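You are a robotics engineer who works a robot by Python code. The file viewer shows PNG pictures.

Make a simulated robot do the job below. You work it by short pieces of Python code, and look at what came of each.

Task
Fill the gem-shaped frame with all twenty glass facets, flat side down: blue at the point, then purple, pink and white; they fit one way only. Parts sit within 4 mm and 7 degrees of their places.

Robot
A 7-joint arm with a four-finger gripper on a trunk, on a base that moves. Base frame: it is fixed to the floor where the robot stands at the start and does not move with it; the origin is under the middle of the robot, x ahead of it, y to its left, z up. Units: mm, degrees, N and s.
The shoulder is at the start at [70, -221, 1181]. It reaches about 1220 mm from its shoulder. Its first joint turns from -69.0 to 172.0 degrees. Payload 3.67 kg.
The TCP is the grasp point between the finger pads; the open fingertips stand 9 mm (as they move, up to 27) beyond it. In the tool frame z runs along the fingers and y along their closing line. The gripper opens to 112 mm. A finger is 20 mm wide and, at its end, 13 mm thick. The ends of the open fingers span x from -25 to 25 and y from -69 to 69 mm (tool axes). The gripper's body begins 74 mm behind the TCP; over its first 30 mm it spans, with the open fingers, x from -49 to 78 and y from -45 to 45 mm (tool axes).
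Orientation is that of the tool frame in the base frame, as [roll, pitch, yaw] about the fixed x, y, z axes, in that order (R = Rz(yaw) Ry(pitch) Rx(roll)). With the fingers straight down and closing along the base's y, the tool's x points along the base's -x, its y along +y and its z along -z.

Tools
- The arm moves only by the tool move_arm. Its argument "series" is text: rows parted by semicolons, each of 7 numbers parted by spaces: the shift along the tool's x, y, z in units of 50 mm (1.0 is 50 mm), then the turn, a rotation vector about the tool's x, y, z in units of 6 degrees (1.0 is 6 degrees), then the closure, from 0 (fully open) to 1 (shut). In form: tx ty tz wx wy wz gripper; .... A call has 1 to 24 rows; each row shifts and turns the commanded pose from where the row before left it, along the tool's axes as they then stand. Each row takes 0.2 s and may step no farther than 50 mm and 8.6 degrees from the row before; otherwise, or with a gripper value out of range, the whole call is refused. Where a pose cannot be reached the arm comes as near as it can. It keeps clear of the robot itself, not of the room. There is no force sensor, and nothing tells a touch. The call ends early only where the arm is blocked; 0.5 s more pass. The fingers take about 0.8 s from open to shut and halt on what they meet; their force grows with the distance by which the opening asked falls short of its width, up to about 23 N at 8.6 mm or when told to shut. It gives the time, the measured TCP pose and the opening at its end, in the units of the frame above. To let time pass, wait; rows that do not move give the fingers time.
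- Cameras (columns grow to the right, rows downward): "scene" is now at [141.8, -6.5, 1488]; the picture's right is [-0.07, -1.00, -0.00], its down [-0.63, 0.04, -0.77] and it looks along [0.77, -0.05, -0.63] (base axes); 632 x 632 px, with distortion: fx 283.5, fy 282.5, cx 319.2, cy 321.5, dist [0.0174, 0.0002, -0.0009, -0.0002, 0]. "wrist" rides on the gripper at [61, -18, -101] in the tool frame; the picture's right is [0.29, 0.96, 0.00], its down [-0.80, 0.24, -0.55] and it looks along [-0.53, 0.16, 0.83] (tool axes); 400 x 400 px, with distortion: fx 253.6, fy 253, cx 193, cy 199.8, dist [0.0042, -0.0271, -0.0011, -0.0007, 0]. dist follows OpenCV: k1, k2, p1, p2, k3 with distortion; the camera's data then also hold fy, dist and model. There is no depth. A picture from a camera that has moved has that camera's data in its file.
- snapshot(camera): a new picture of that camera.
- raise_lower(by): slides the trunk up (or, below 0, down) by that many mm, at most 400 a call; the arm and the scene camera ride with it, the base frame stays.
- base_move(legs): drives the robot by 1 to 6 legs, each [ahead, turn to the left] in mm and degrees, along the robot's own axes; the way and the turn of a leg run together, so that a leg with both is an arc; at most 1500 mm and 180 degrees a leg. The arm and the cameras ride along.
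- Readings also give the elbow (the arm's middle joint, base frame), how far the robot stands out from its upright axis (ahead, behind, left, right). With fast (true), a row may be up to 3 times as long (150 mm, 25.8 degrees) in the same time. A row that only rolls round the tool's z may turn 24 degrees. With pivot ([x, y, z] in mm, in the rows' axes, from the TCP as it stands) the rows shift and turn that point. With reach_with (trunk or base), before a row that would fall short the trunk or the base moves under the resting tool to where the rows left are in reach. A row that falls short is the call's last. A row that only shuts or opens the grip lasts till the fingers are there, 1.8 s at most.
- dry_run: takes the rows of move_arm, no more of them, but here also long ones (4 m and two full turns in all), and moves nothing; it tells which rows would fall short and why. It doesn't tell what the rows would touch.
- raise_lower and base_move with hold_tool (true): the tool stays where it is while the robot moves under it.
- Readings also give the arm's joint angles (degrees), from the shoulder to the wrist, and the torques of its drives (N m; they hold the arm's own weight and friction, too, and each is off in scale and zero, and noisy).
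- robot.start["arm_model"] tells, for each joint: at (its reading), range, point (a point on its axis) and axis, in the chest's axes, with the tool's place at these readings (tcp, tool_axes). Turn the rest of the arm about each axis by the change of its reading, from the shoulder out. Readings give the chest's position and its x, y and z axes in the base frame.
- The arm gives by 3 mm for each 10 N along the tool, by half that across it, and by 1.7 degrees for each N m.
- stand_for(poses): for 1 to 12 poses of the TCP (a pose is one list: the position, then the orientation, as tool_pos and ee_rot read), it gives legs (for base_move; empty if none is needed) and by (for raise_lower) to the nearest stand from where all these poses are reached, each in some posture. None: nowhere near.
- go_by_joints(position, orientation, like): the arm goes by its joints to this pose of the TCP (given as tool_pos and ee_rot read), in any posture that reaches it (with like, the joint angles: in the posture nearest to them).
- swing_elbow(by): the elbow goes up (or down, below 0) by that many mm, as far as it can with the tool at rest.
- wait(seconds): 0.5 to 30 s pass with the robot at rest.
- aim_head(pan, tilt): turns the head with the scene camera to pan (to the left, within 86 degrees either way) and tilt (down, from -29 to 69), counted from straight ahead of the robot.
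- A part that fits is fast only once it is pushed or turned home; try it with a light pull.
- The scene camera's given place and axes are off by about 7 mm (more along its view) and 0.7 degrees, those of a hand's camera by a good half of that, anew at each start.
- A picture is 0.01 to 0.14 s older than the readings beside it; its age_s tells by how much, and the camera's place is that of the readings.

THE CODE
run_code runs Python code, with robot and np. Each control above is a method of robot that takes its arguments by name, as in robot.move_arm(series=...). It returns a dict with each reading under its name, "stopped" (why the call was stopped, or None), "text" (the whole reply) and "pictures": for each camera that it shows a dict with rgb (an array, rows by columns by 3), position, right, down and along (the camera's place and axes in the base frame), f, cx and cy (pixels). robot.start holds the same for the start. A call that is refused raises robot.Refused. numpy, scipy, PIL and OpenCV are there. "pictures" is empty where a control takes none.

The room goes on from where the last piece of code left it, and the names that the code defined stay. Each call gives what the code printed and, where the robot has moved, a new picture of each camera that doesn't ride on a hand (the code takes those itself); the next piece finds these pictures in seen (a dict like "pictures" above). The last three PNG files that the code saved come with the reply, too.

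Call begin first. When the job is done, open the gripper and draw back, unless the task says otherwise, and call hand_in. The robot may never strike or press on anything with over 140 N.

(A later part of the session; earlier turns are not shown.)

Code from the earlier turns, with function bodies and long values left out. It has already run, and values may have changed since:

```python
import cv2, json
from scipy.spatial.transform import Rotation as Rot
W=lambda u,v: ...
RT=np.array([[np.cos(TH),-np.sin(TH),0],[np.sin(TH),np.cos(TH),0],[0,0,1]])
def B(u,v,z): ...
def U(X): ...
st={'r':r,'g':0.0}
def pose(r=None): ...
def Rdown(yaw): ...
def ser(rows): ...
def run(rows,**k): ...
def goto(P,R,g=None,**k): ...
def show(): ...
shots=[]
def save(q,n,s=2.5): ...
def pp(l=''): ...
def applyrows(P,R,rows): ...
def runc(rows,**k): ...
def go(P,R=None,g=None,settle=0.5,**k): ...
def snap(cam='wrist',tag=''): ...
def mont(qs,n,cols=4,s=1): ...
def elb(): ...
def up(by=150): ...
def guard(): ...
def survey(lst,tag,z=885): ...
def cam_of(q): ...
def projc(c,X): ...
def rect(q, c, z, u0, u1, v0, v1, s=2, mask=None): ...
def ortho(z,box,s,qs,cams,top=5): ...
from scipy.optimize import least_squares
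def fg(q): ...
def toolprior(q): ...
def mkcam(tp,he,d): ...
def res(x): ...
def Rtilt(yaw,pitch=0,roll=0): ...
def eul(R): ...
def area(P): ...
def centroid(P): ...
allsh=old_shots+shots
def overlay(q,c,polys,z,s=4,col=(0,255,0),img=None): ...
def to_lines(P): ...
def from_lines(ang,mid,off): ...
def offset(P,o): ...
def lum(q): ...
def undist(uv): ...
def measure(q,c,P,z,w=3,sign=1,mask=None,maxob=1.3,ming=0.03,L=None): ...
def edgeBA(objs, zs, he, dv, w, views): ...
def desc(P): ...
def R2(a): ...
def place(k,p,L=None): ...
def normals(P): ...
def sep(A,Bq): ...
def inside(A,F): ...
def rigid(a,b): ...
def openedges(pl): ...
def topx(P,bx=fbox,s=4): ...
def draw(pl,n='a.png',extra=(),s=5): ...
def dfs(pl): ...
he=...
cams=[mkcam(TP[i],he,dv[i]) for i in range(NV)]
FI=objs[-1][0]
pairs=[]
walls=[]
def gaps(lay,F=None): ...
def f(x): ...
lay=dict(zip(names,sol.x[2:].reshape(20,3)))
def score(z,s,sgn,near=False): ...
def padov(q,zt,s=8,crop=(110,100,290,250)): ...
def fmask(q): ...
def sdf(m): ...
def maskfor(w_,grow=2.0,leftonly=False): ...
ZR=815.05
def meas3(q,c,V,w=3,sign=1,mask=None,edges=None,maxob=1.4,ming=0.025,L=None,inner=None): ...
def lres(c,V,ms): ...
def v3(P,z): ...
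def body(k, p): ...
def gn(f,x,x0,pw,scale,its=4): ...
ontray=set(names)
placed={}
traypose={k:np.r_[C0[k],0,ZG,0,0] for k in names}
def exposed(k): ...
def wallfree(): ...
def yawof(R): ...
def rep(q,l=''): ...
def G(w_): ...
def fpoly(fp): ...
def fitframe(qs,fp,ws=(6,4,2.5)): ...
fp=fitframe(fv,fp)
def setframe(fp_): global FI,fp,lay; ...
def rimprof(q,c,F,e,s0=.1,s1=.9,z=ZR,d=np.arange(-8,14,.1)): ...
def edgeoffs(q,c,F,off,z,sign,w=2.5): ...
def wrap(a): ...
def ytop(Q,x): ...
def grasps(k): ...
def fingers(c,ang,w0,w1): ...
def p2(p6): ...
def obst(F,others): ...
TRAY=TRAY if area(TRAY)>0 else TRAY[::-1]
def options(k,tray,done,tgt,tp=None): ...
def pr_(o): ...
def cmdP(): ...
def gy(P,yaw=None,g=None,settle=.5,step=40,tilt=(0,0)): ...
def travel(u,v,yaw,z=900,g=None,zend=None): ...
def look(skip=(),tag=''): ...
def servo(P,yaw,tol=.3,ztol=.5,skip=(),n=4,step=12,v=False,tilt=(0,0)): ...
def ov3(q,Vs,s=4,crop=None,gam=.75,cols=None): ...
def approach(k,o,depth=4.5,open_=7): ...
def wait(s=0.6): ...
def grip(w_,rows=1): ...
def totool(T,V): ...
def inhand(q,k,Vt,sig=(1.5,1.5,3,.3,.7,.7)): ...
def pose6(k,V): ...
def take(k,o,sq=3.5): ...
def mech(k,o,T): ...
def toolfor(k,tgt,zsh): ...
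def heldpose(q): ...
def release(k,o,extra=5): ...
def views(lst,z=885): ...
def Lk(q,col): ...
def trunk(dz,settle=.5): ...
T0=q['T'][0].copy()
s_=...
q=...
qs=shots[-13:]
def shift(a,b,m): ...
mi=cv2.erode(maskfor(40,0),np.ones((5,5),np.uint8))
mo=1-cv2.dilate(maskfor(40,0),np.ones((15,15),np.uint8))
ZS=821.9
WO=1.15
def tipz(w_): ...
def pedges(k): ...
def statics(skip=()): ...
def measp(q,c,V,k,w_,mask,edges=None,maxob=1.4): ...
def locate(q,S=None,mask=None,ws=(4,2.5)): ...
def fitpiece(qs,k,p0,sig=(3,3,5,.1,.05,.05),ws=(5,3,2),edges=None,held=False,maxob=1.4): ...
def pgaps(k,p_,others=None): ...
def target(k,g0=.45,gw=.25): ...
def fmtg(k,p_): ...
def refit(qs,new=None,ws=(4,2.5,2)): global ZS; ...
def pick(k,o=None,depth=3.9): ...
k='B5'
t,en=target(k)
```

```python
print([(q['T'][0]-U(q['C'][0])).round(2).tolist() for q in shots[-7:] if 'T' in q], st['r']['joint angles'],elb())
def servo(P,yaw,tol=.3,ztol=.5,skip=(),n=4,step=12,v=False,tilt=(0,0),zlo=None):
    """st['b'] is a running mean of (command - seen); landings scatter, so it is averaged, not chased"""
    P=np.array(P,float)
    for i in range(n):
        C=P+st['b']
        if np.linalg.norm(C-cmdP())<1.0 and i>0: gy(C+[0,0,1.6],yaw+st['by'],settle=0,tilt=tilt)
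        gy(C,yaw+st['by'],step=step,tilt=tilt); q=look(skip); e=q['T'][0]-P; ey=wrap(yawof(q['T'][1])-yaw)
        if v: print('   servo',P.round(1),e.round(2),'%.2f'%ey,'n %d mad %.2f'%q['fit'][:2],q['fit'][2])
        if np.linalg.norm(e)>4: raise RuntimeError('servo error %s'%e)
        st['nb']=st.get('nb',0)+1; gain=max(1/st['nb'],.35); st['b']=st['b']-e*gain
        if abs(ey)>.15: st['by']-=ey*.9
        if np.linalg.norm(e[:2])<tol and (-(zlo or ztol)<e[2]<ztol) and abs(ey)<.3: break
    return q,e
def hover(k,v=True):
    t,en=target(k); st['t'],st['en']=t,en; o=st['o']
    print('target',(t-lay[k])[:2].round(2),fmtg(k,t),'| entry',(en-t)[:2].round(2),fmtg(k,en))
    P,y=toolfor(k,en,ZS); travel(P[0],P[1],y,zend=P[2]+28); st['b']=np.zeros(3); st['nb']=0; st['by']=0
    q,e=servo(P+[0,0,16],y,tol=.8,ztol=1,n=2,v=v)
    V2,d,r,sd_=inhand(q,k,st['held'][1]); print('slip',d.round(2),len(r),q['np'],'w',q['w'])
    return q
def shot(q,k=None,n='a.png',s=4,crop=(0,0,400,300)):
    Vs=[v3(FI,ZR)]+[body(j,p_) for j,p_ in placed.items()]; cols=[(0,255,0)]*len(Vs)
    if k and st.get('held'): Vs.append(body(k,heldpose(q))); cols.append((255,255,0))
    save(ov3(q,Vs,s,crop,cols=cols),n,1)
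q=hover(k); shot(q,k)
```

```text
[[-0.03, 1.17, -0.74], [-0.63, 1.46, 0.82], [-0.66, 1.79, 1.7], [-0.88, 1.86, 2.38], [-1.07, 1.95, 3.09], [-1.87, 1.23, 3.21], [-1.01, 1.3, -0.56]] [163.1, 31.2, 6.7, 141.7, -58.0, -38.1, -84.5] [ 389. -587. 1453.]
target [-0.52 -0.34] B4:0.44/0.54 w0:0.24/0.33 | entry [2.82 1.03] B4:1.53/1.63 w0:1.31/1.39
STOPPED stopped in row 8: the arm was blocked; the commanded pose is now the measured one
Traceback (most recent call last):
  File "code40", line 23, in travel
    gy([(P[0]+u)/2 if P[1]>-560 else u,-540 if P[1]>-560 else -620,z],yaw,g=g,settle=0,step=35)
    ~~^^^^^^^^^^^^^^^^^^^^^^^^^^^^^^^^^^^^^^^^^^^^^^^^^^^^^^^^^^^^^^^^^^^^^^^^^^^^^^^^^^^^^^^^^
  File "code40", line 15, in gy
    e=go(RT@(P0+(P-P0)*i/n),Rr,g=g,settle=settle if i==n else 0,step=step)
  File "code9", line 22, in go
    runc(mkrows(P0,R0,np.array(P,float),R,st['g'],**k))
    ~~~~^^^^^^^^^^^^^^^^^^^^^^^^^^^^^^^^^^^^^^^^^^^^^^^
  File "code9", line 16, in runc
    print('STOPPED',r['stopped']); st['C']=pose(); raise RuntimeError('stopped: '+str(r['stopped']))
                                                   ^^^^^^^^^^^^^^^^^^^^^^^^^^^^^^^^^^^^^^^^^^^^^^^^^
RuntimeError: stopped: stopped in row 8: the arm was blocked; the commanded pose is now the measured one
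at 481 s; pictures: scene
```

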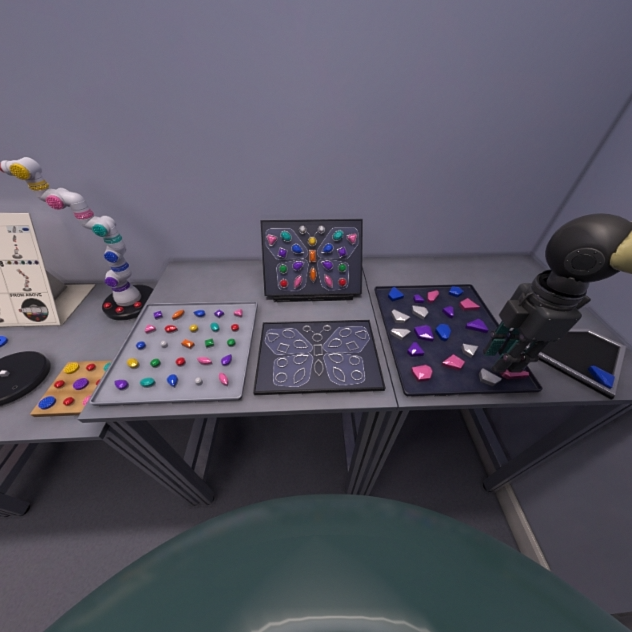

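```python
print(st['r']['text']); print(elb()); pp()
q=snap(); save(q,'a.png')
```

```text
t: 480.6
tool_pos: [775.1, -72.5, 900.0]
ee_rot: [-179.8, -0.2, -61.2]
width: 27.9
joint angles: [169.7, 59.5, 10.6, 137.7, -69.9, -67.5, -39.8]
joint torques: [20.91, -26.72, 14.21, -7.62, -0.15, -0.12, -0.14]
elbow: [656.5, -505.6, 1293.0]
joints allow a turn about the tool's z of: [210.0, -130.0]
trunk travel left (down, up): [-483.0, 357.0]
robot x, y, heading: [192.4, 0.7, 29.9]
stands out: [537.0, 280.0, 300.0, 764.0]
chest position: [191.1, -1.7, 1035.2]
chest axes: [[0.8693, 0.4942, -0.0005], [-0.4942, 0.8693, -0.0002], [0.0003, 0.0004, 1.0]]
head pan, tilt: [-0.1, 45.1]
stopped in row 8: the arm was blocked; the commanded pose is now the measured one
[ 309. -769. 1293.]
 480.6 [ 631.1 -455.9  900. ] yaw 88.30 tilt [ 0.19 -0.21] w 27.9
at 481 s; pictures: a.png
```

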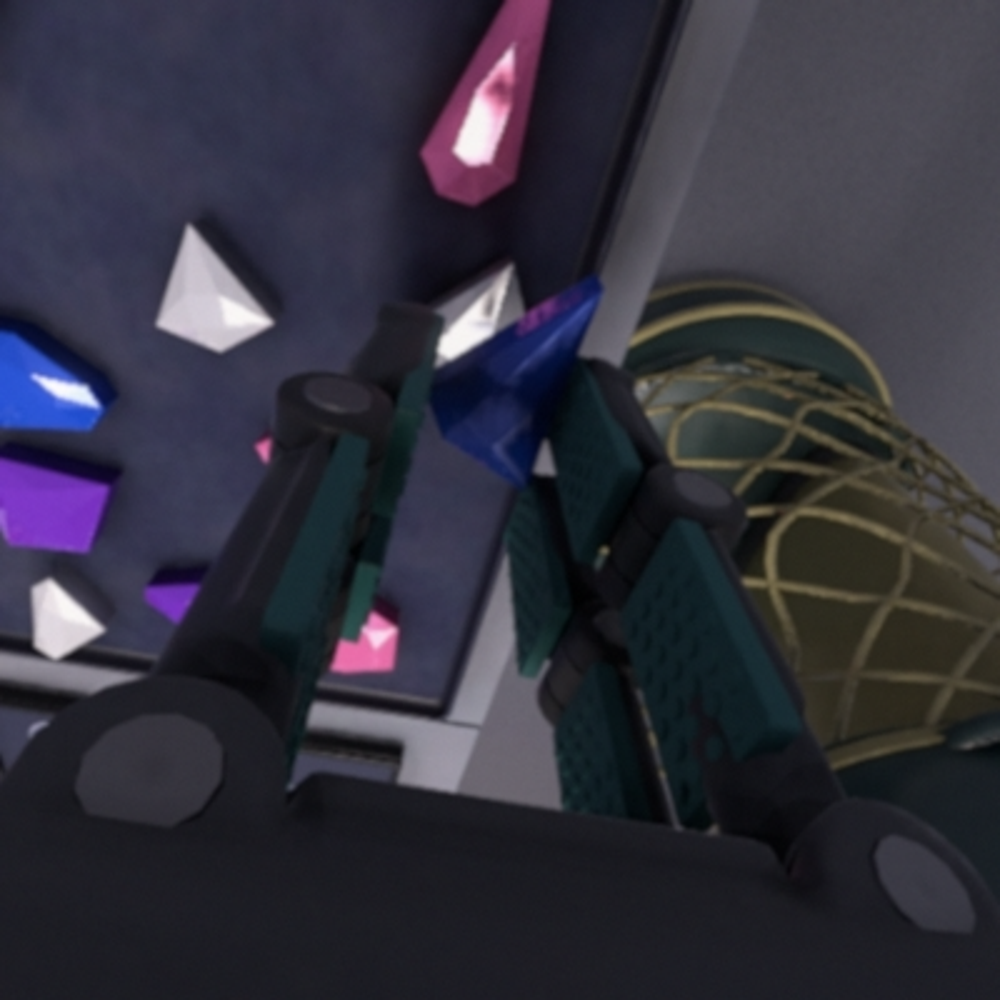

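```python
st['yaw']=yawof(RT.T@st['C'][1])
up(120); print(st['r']['stopped'],elb(),st['r']['joint angles'],st['r']['stands out'])
up(150); print(st['r']['stopped'],elb(),st['r']['joint angles'],st['r']['stands out']); pp()
```

```text
None [ 305. -767. 1293.] [169.9, 59.4, 10.4, 137.6, -69.8, -67.5, -39.6] [537.0, 280.0, 300.0, 764.0]
None [ 305. -767. 1293.] [169.8, 59.4, 10.4, 137.6, -69.9, -67.5, -39.6] [537.0, 280.0, 300.0, 764.0]
 481.5 [ 631.4 -455.6  900.5] yaw 87.80 tilt [ 0.09 -0.2 ] w 27.9
at 482 s; pictures: scene
```

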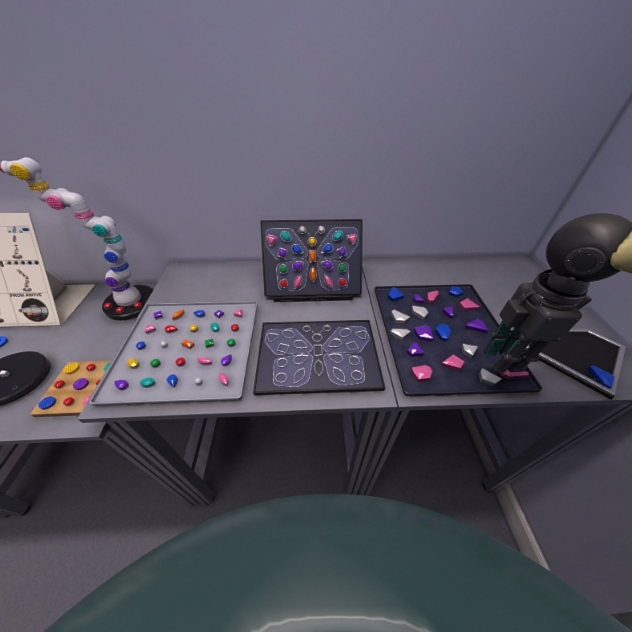

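```python
r=robot.base_move(legs=[[0,15]]); st['r']=r; print(r['stopped'],elb(),r['robot x, y, heading']); pp()
r=robot.raise_lower(by=146); st['r']=r; print(r['stopped'],elb()); pp()
P,R=pose(); 
d=robot.dry_run(series='0 0 0 0 0 0 %.4f'%st['g']); print(d['text'])
```

```text
None [ 479. -707. 1294.] [192.1, -2.8, 44.6]
 483.0 [ 709.4 -321.8  901.9] yaw 103.70 tilt [ 0.32 -0.03] w 27.9
None [ 475. -709. 1438.]
 485.4 [ 709.4 -322.9 1046.1] yaw 103.60 tilt [ 0.32 -0.03] w 27.9
every row is in reach
at 485 s; pictures: scene
```

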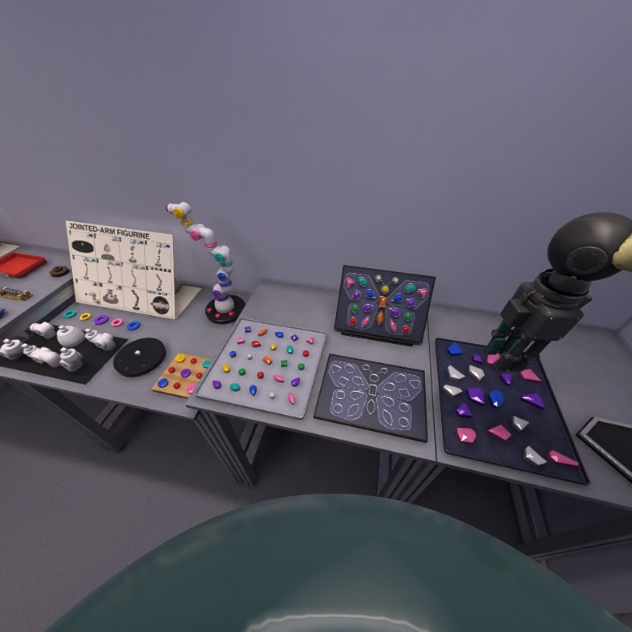

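```python
r=robot.go_by_joints(position=B(780,-310,1040).tolist(),orientation=eul(Rdown(60)),like=[155,0,0,120,0,-35,-45]); st['r']=r
print(r['stopped'],r['joint angles'],elb(),r['stands out']); pp()
```

```text
None [161.3, 9.9, -12.4, 128.7, -10.1, -31.3, -52.0] [ 503. -342. 1654.] [605.0, 280.0, 300.0, 437.0]
 490.1 [ 779.1 -310.9 1039.8] yaw 60.00 tilt [-0.05 -0.09] w 27.9
at 490 s; pictures: scene
```

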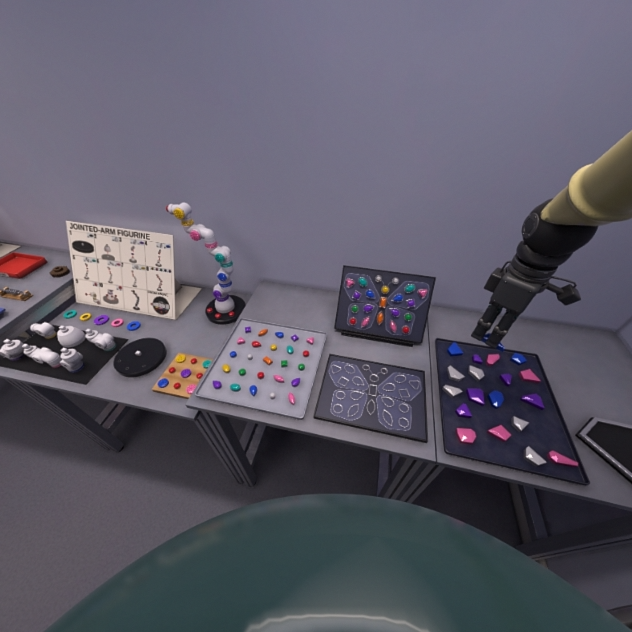

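```python
r=robot.base_move(legs=[[0,-39],[-280,0],[0,25],[215,0],[0,-8]]); st['r']=r; print(r['stopped'],r['robot x, y, heading'],U(np.r_[r['robot x, y, heading'][:2],0]))
r=robot.raise_lower(by=-60); st['r']=r; wait(1); pp()
ch=np.array(st['r']['chest position'])+np.array([70,-221,0])@np.array(st['r']['chest axes']); print('shoulder',U(ch).round())
st['C']=pose(); st['yaw']=yawof(RT.T@st['C'][1])
gy([720,-430,920],30); print(elb(),st['r']['joint angles'])
gy([720,-430,885],30); q=look(); rep(q); print(q['d'].round(2),inhand(q,k,st['held'][1])[1].round(2)); shot(q,k,s=3)
```

```text
None [102.0, 79.6, 22.5] [128.28622806  16.81676815   0.        ]
 499.4 [ 618.4 -410.1  980.5] yaw 37.90 tilt [-0.06  0.08] w 27.9
shoulder [ 166. -211. 1120.]
[ 454. -350. 1535.] [147.6, 10.2, -9.8, 115.4, -6.2, -31.3, -46.4]
 cmd [ 720. -430.  885.] vis [ 719.41 -431.2   884.28] d [-0.59 -1.2  -0.72] yaw 30.14 tilt [-0.13  0.16] n 459 mad 0.07 [0.05 0.05 0.06] w 27.9
[ 0.32 -0.16  0.63 -0.   -0.    0.01] [ 0.21  0.09 -0.16 -0.06 -0.09  0.17]
at 503 s; pictures: scene, a.png
```

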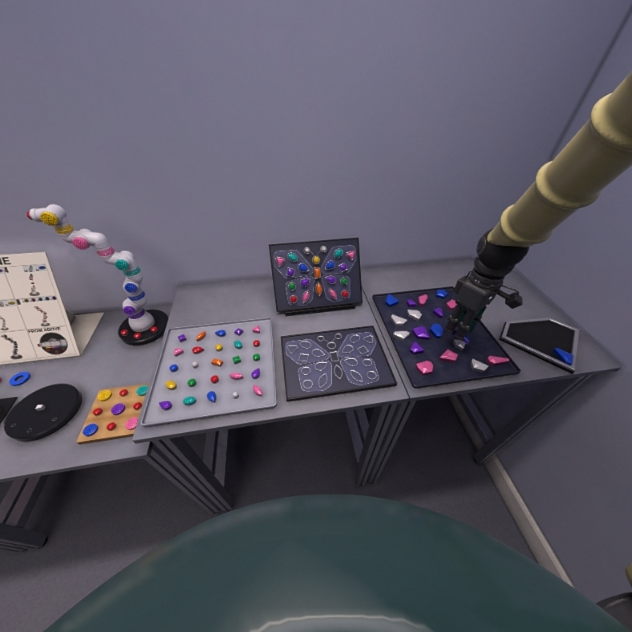

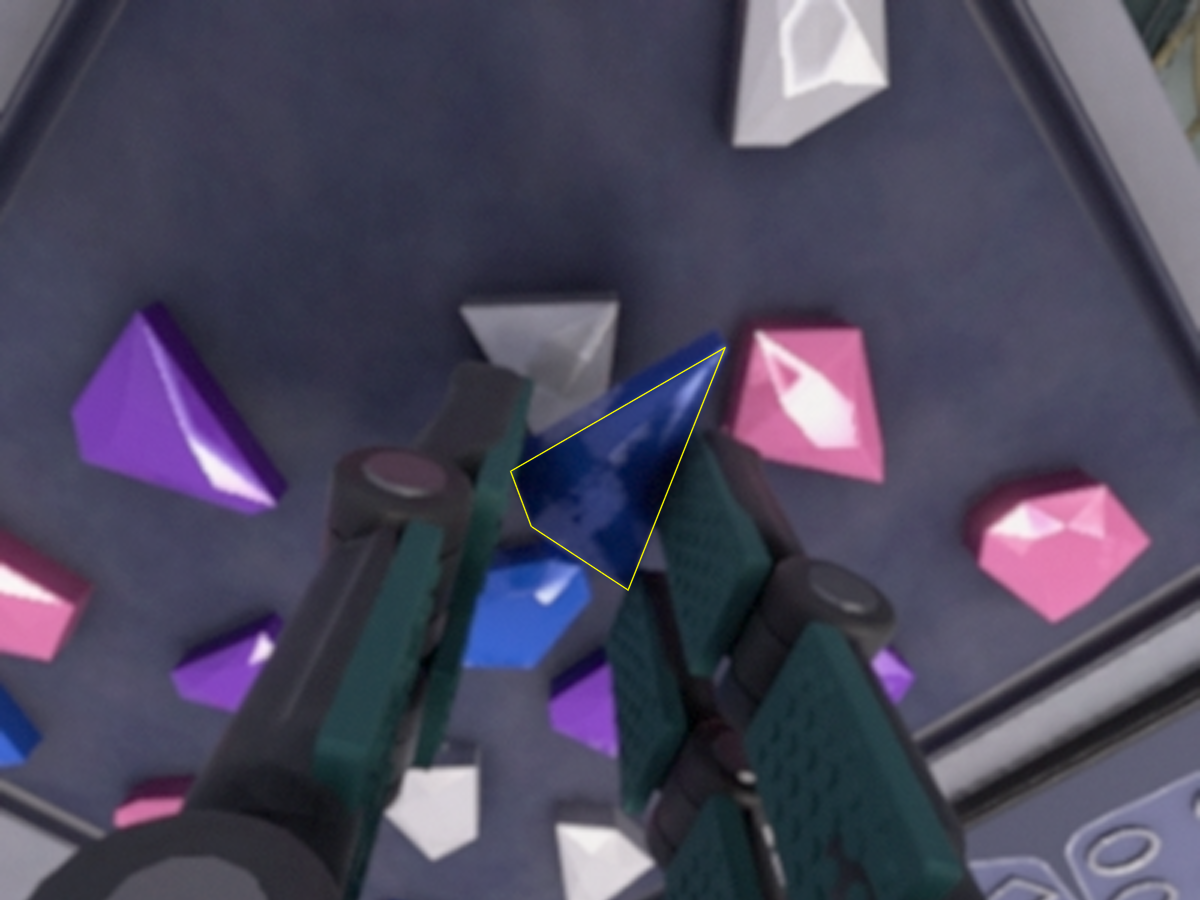

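```python
bx=(590,970,-570,-260)
O=ortho(814,bx,3,allsh,cams,top=4); O=np.ascontiguousarray((255*(O/255.)**.6).astype(np.uint8))
cv2.polylines(O,[np.round(topx(TRAY,bx,3)).astype(np.int32)],True,(0,255,0),1); save(O,'b.png',1)
def guard():
    if elb()[1]<-560: up()
q=hover(k); shot(q,k); print(elb(),st['r']['joint angles'])
```

```text
target [-0.52 -0.34] B4:0.44/0.54 w0:0.24/0.33 | entry [2.82 1.03] B4:1.53/1.63 w0:1.31/1.39
   servo [ 655.3 -662.8  860.9] [ 0.37  0.11 -0.86] 0.12 n 239 mad 0.09 [0.06 0.06 0.22]
slip [ 0.04  0.21  0.33 -0.03 -0.3   0.16] 46 {'F': 159, 'B4': 80} w 27.9
[ 404. -520. 1466.] [145.7, 30.4, -21.7, 105.0, -19.7, -33.1, -67.5]
at 510 s; pictures: scene, b.png, a.png
```

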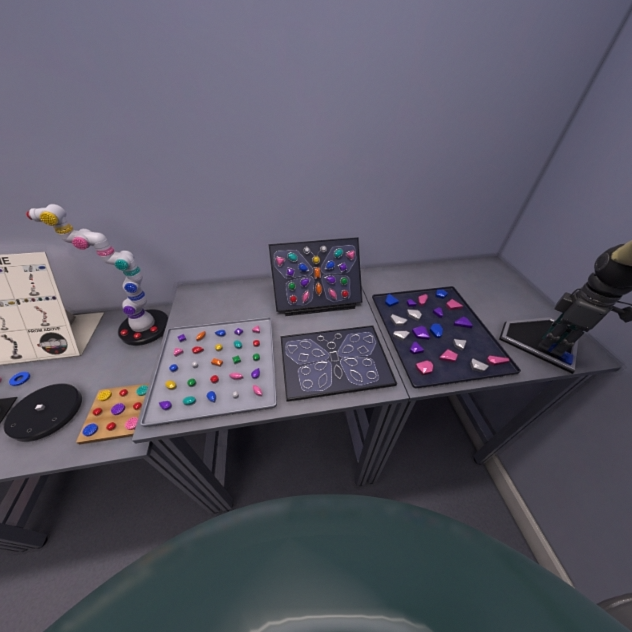

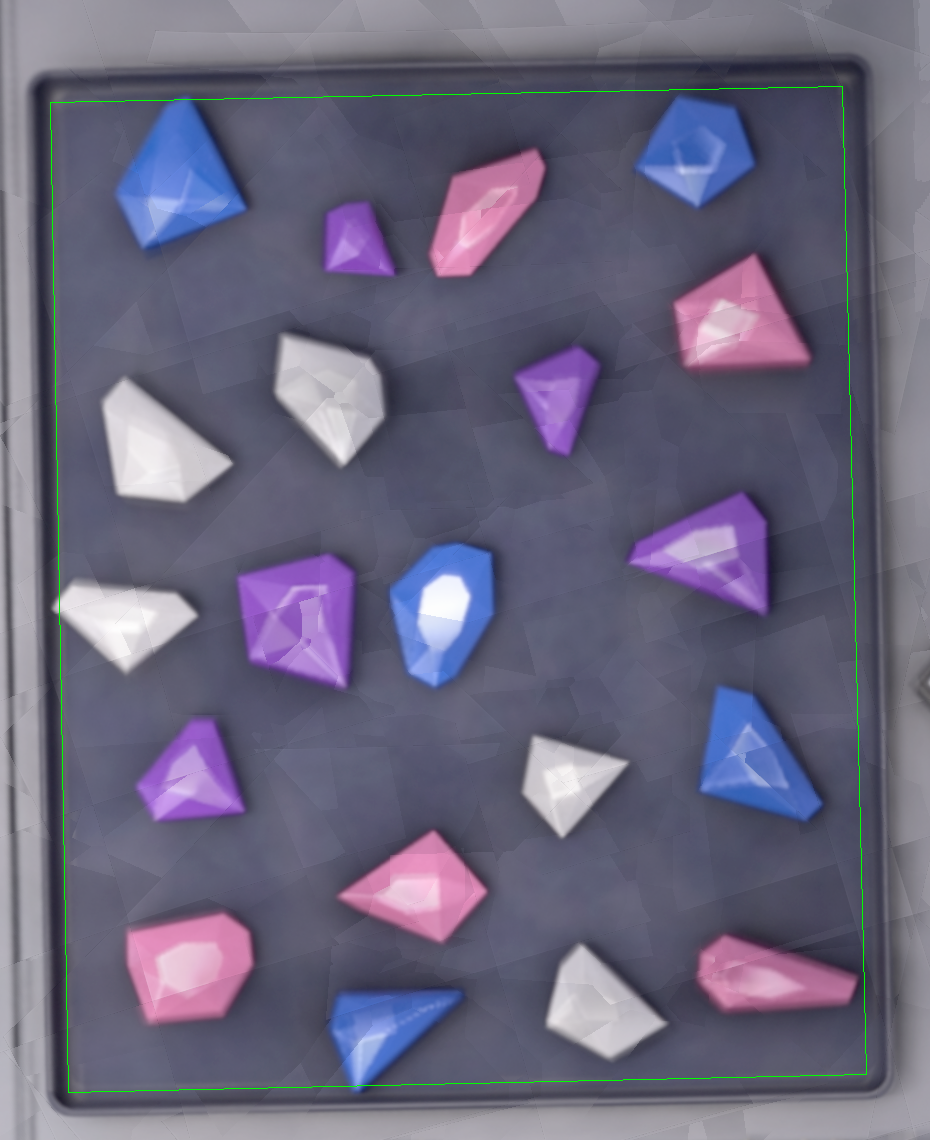

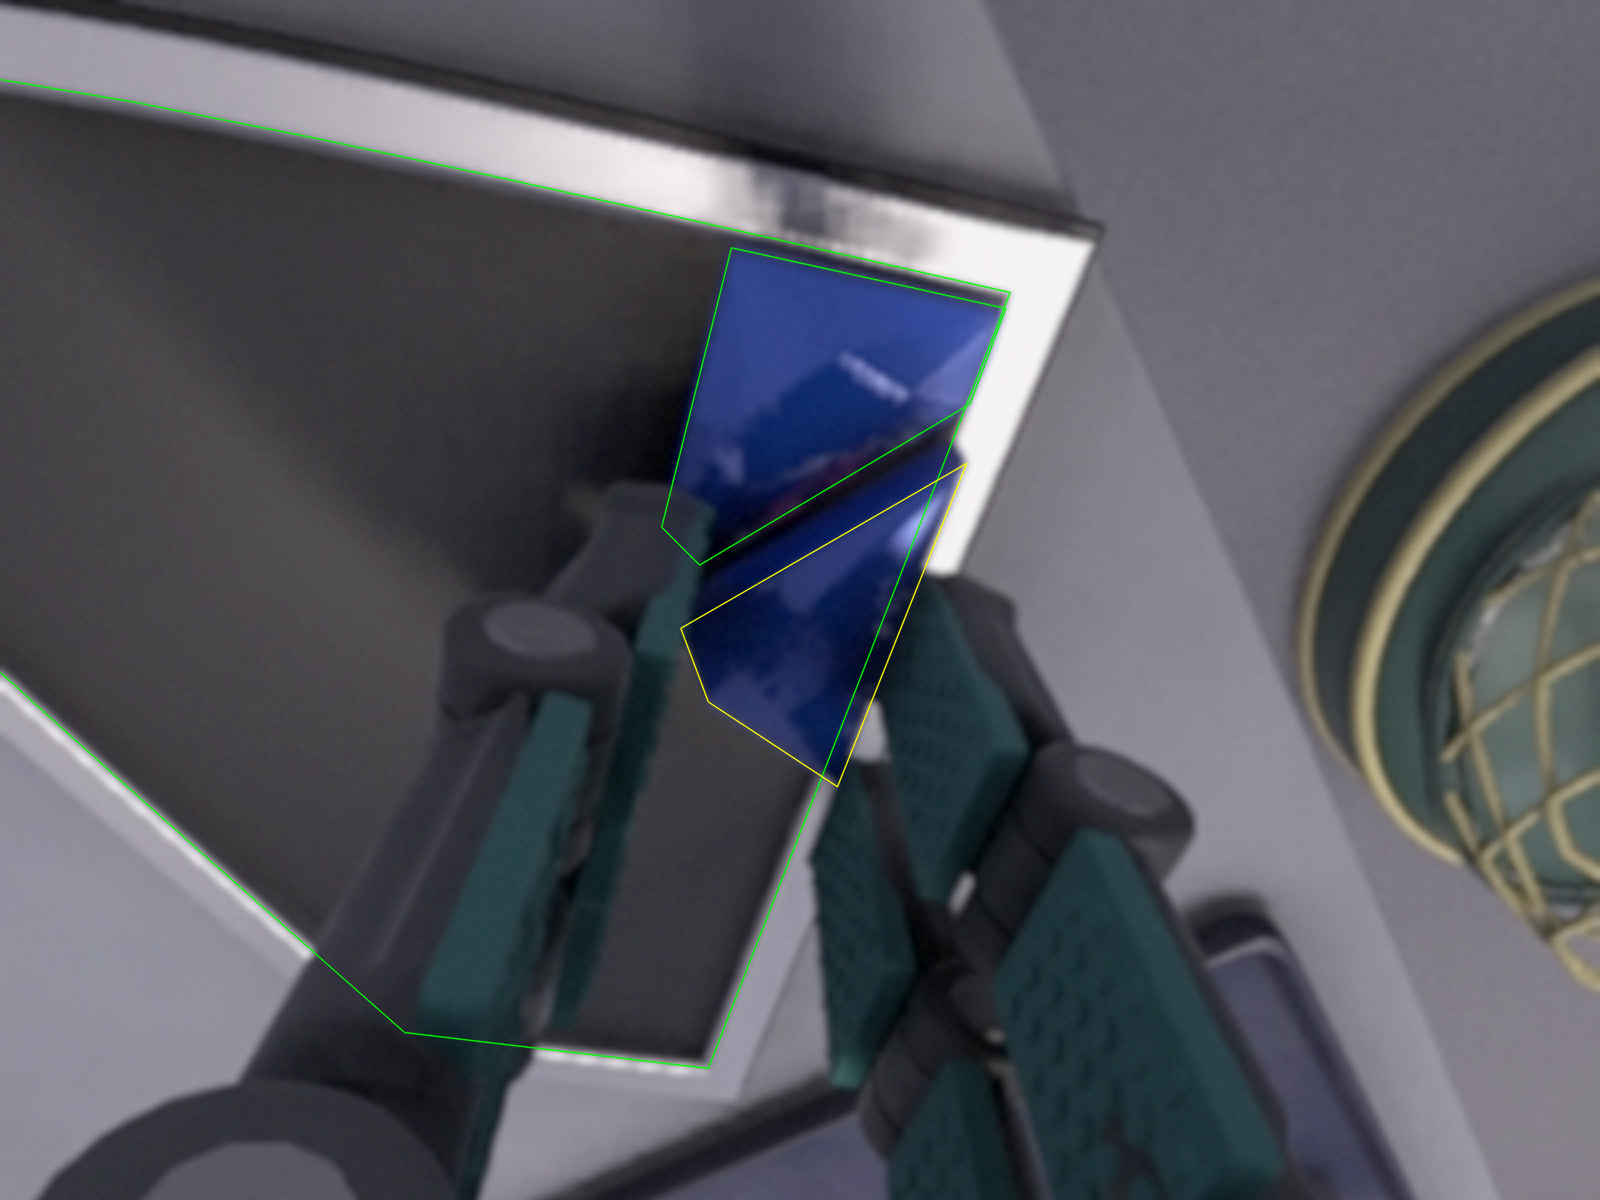

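```python
TRAY=offset(TRAY,3.0)
def lower(k,v=True,tol=.3,n=6,clear=.7):
    t,en,o=st['t'],st['en'],st['o']; done={j:p2(p_) for j,p_ in placed.items()}
    P,y=toolfor(k,t,ZS); Pe,ye=toolfor(k,en,ZS)
    h=max(obst(fingers(p_[:2],y,o['w'],o['w']+5),done) for p_ in (P,Pe))
    zr=max(ZS-11+h+clear+tipz(o['w']),P[2]+.5); print('obstacle',h,'drop %.1f'%(zr-P[2])); st['zr']=zr; st['Pt']=(P,y)
    gmin=pgaps(k,en)[0].min()
    q,e=servo(Pe+[0,0,12.3],ye,tol=min(.7,max(.25,gmin*.5)),ztol=.6,n=n,v=v)
    q,e=servo([Pe[0],Pe[1],zr+.3],ye,n=1,v=v,step=8)
    d=inhand(q,k,st['held'][1])[1]; print('in mouth: slip',d.round(2))
    if e[2]>1.4 or abs(d[3])>1 or abs(d[4:]).max()>2: print('!! blocked?'); return q,False
    q,e=servo([P[0],P[1],zr],y,tol=tol,ztol=.8,zlo=.45,n=n,v=v,step=2)
    hp=heldpose(q); print('at release',fmtg(k,p2(hp)),'slip',inhand(q,k,st['held'][1])[1].round(2))
    return q,True
def release(k,extra=5):
    o=st['o']; q=look(); hp=heldpose(q); grip(o['w']+extra); st['held']=None; st['hp']=hp
    hp=hp.copy(); hp[3]=ZS; hp[4:]=0
    q=look((k,)); st['qr']=q; print('tool after opening',(q['T'][0]-shots[-2]['T'][0]).round(2))
    P=cmdP(); gy(P+[0,0,10],step=5,settle=0); gy([P[0],P[1],885],step=20,settle=0)
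    placed[k]=hp
def check(k,yaws=(0,-90),z=880):
    qs=[]; c=placed[k][:2]; cc=(c*2+FI.mean(0))/3
    for y in yaws:
        P=cc+35*np.array([np.cos(np.radians(y)),np.sin(np.radians(y))]); P[1]=max(P[1],-740)
        travel(P[0],P[1],y,z=z,g=0.0 if P[1]>-720 else G(66)); qs.append(snap(tag='view'))
    st['qs']=qs; zt=refit(qs,k)
    save(np.hstack([ov3(q,[v3(FI,ZR)]+[body(j,p_) for j,p_ in placed.items()],3,(30,0,370,280)) for q in qs]),'a.png',1); return zt
q,ok=lower(k); shot(q,k,'b.png')
if ok: release(k); check(k,(20,-90))
```

```text
obstacle 14 drop 6.6
   servo [ 655.3 -662.8  857.2] [-0.33  0.14  0.53] 0.15 n 226 mad 0.09 [0.06 0.06 0.24]
   servo [ 655.3 -662.8  851.8] [-0.83 -0.21  0.83] 0.16 n 224 mad 0.11 [0.06 0.05 0.23]
in mouth: slip [ 0.11  0.11  0.16 -0.15 -0.09  0.1 ]
   servo [ 652.5 -663.8  851.5] [-0.26  0.19  0.76] -0.38 n 219 mad 0.11 [0.07 0.06 0.24]
   servo [ 652.5 -663.8  851.5] [-0.24  0.96  0.51] 0.11 n 215 mad 0.11 [0.06 0.06 0.22]
   servo [ 652.5 -663.8  851.5] [0.12 0.8  0.4 ] 0.11 n 215 mad 0.11 [0.06 0.06 0.22]
   servo [ 652.5 -663.8  851.5] [-0.34  1.26  0.4 ] 0.11 n 214 mad 0.12 [0.06 0.06 0.22]
   servo [ 652.5 -663.8  851.5] [-0.29  0.47  0.75] 0.10 n 216 mad 0.13 [0.07 0.07 0.22]
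   servo [ 652.5 -663.8  851.5] [-0.07 -0.82  0.53] 0.10 n 186 mad 0.06 [0.16 0.15 0.24]
at release B4:-0.33/-0.31 w0:0.71/0.87 slip [ 0.13  0.13  0.12 -0.14 -0.2   0.13]
tool after opening [ 0.44 -0.39 -0.37]
refit n 618 mad 0.11 frame [ 0.23 -0.07 -0.01] ZS 821.90 new z/tilt [-0.83 -5.21 -4.41] [0.56 1.88 1.55] moved {'B5': [0.42, 0.04, 0.29]}
B5 off nominal [-0.45 -0.97] 0.46 deg B4:-0.01/-0.37 w0:0.63/1.04
at 532 s; pictures: scene, b.png
```

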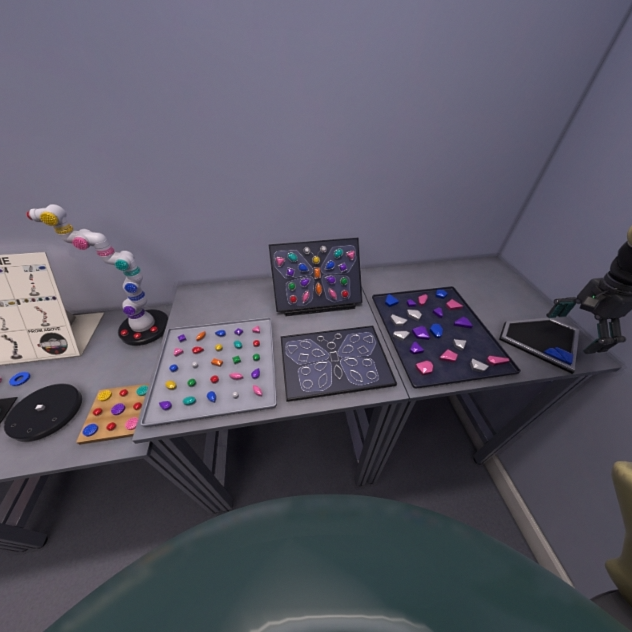

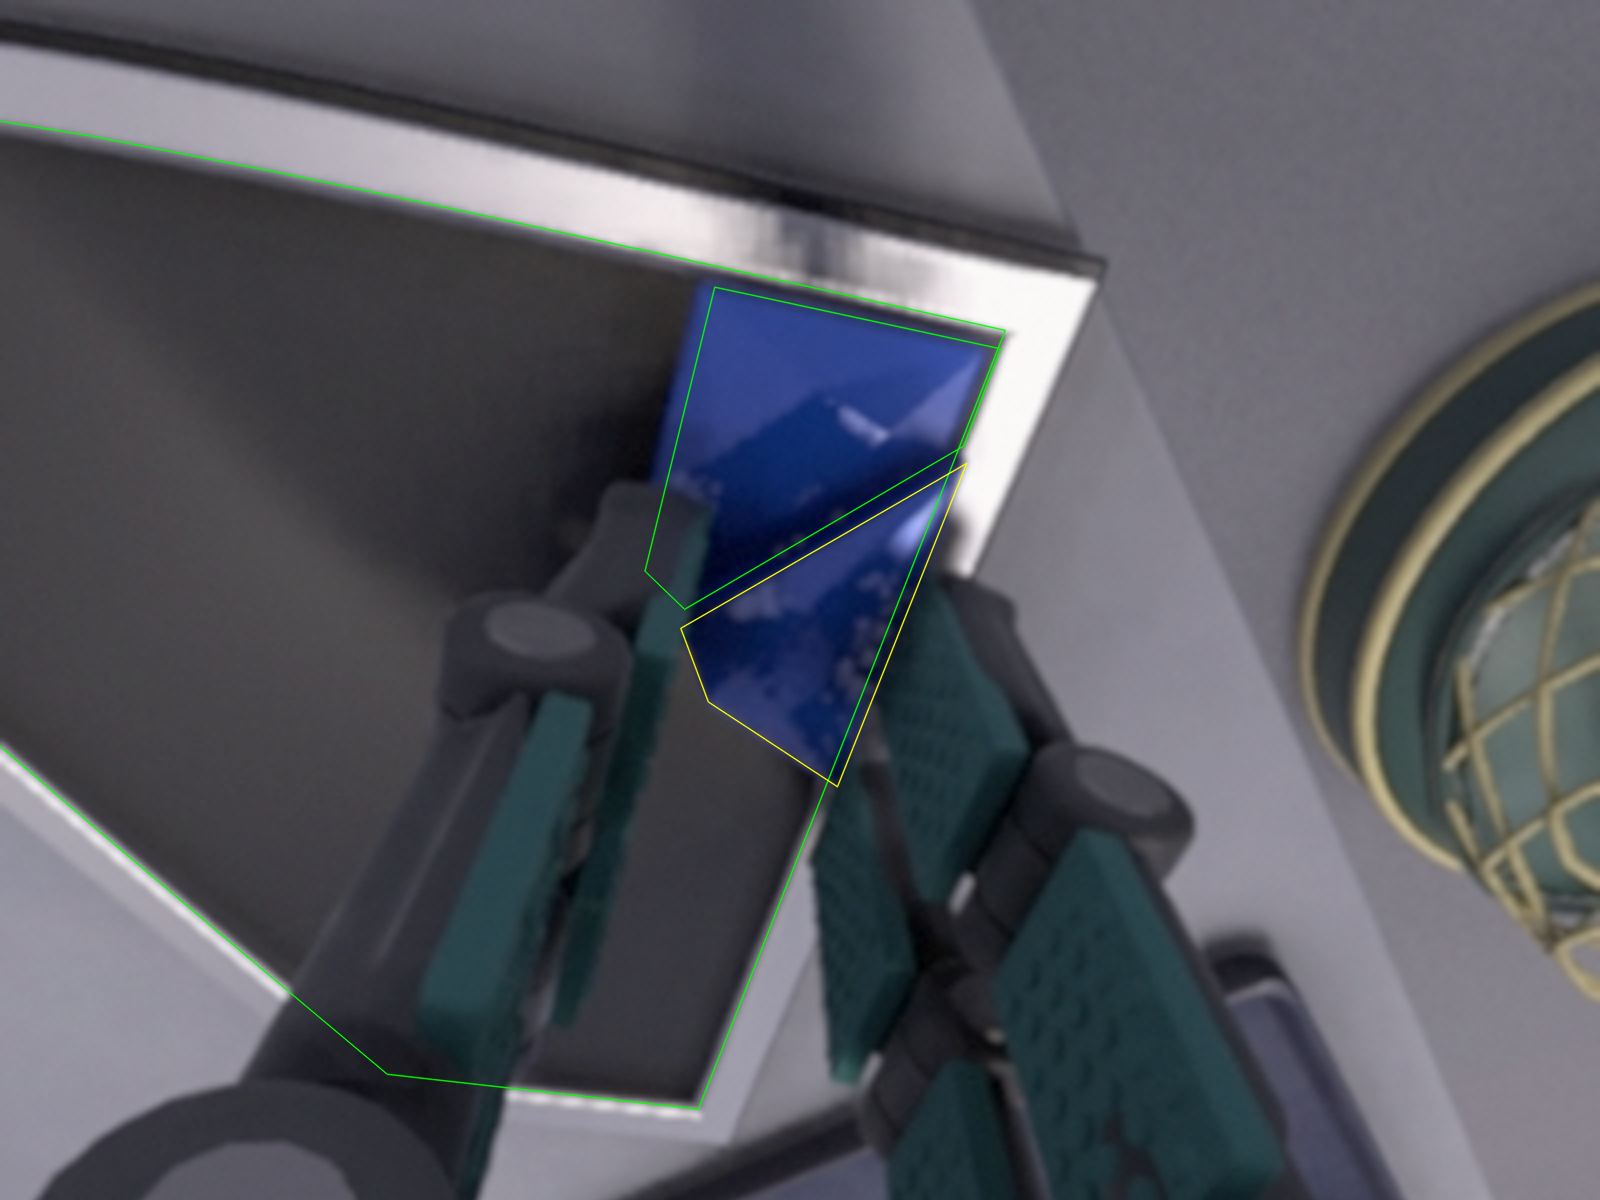

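```python
qs=st['qs']
for j in ('B4','B5'):
    x,r,sd_=fitpiece(qs,j,placed[j],sig=(3,3,5,.1,.1,.1),ws=(7,5,3,2),edges=pedges(j)); placed[j]=np.r_[x[:3],ZS,0,0]
    print(j,(x[:2]-lay[j][:2]).round(2),wrap(x[2]-np.degrees(lay[j][2])).round(2),len(r),np.median(abs(r)).round(2))
refit(qs,'B5'); print(fmtg('B4',p2(placed['B4'])))
for i,q in enumerate(qs): save(ov3(q,[v3(FI,ZR)]+[body(j,p_) for j,p_ in placed.items()],4,(30,0,370,280)),'ab'[i]+'.png',1)
```

```text
B4 [ 1.64 -2.13] 0.13 100 0.21
B5 [-0.46 -1.05] 0.65 127 0.15
refit n 694 mad 0.12 frame [ 0.01  0.02 -0.02] ZS 821.91 new z/tilt [-1.57 -5.46 -4.81] [0.48 1.82 1.33] moved {'B5': [0.0, 0.19, -0.2]}
B5 off nominal [-0.48 -0.89] 0.46 deg B4:2.23/1.86 w0:0.55/0.97
B5:1.86/2.23 w0:3.04/3.17 w1:0.05/0.02
at 532 s; pictures: a.png, b.png
```

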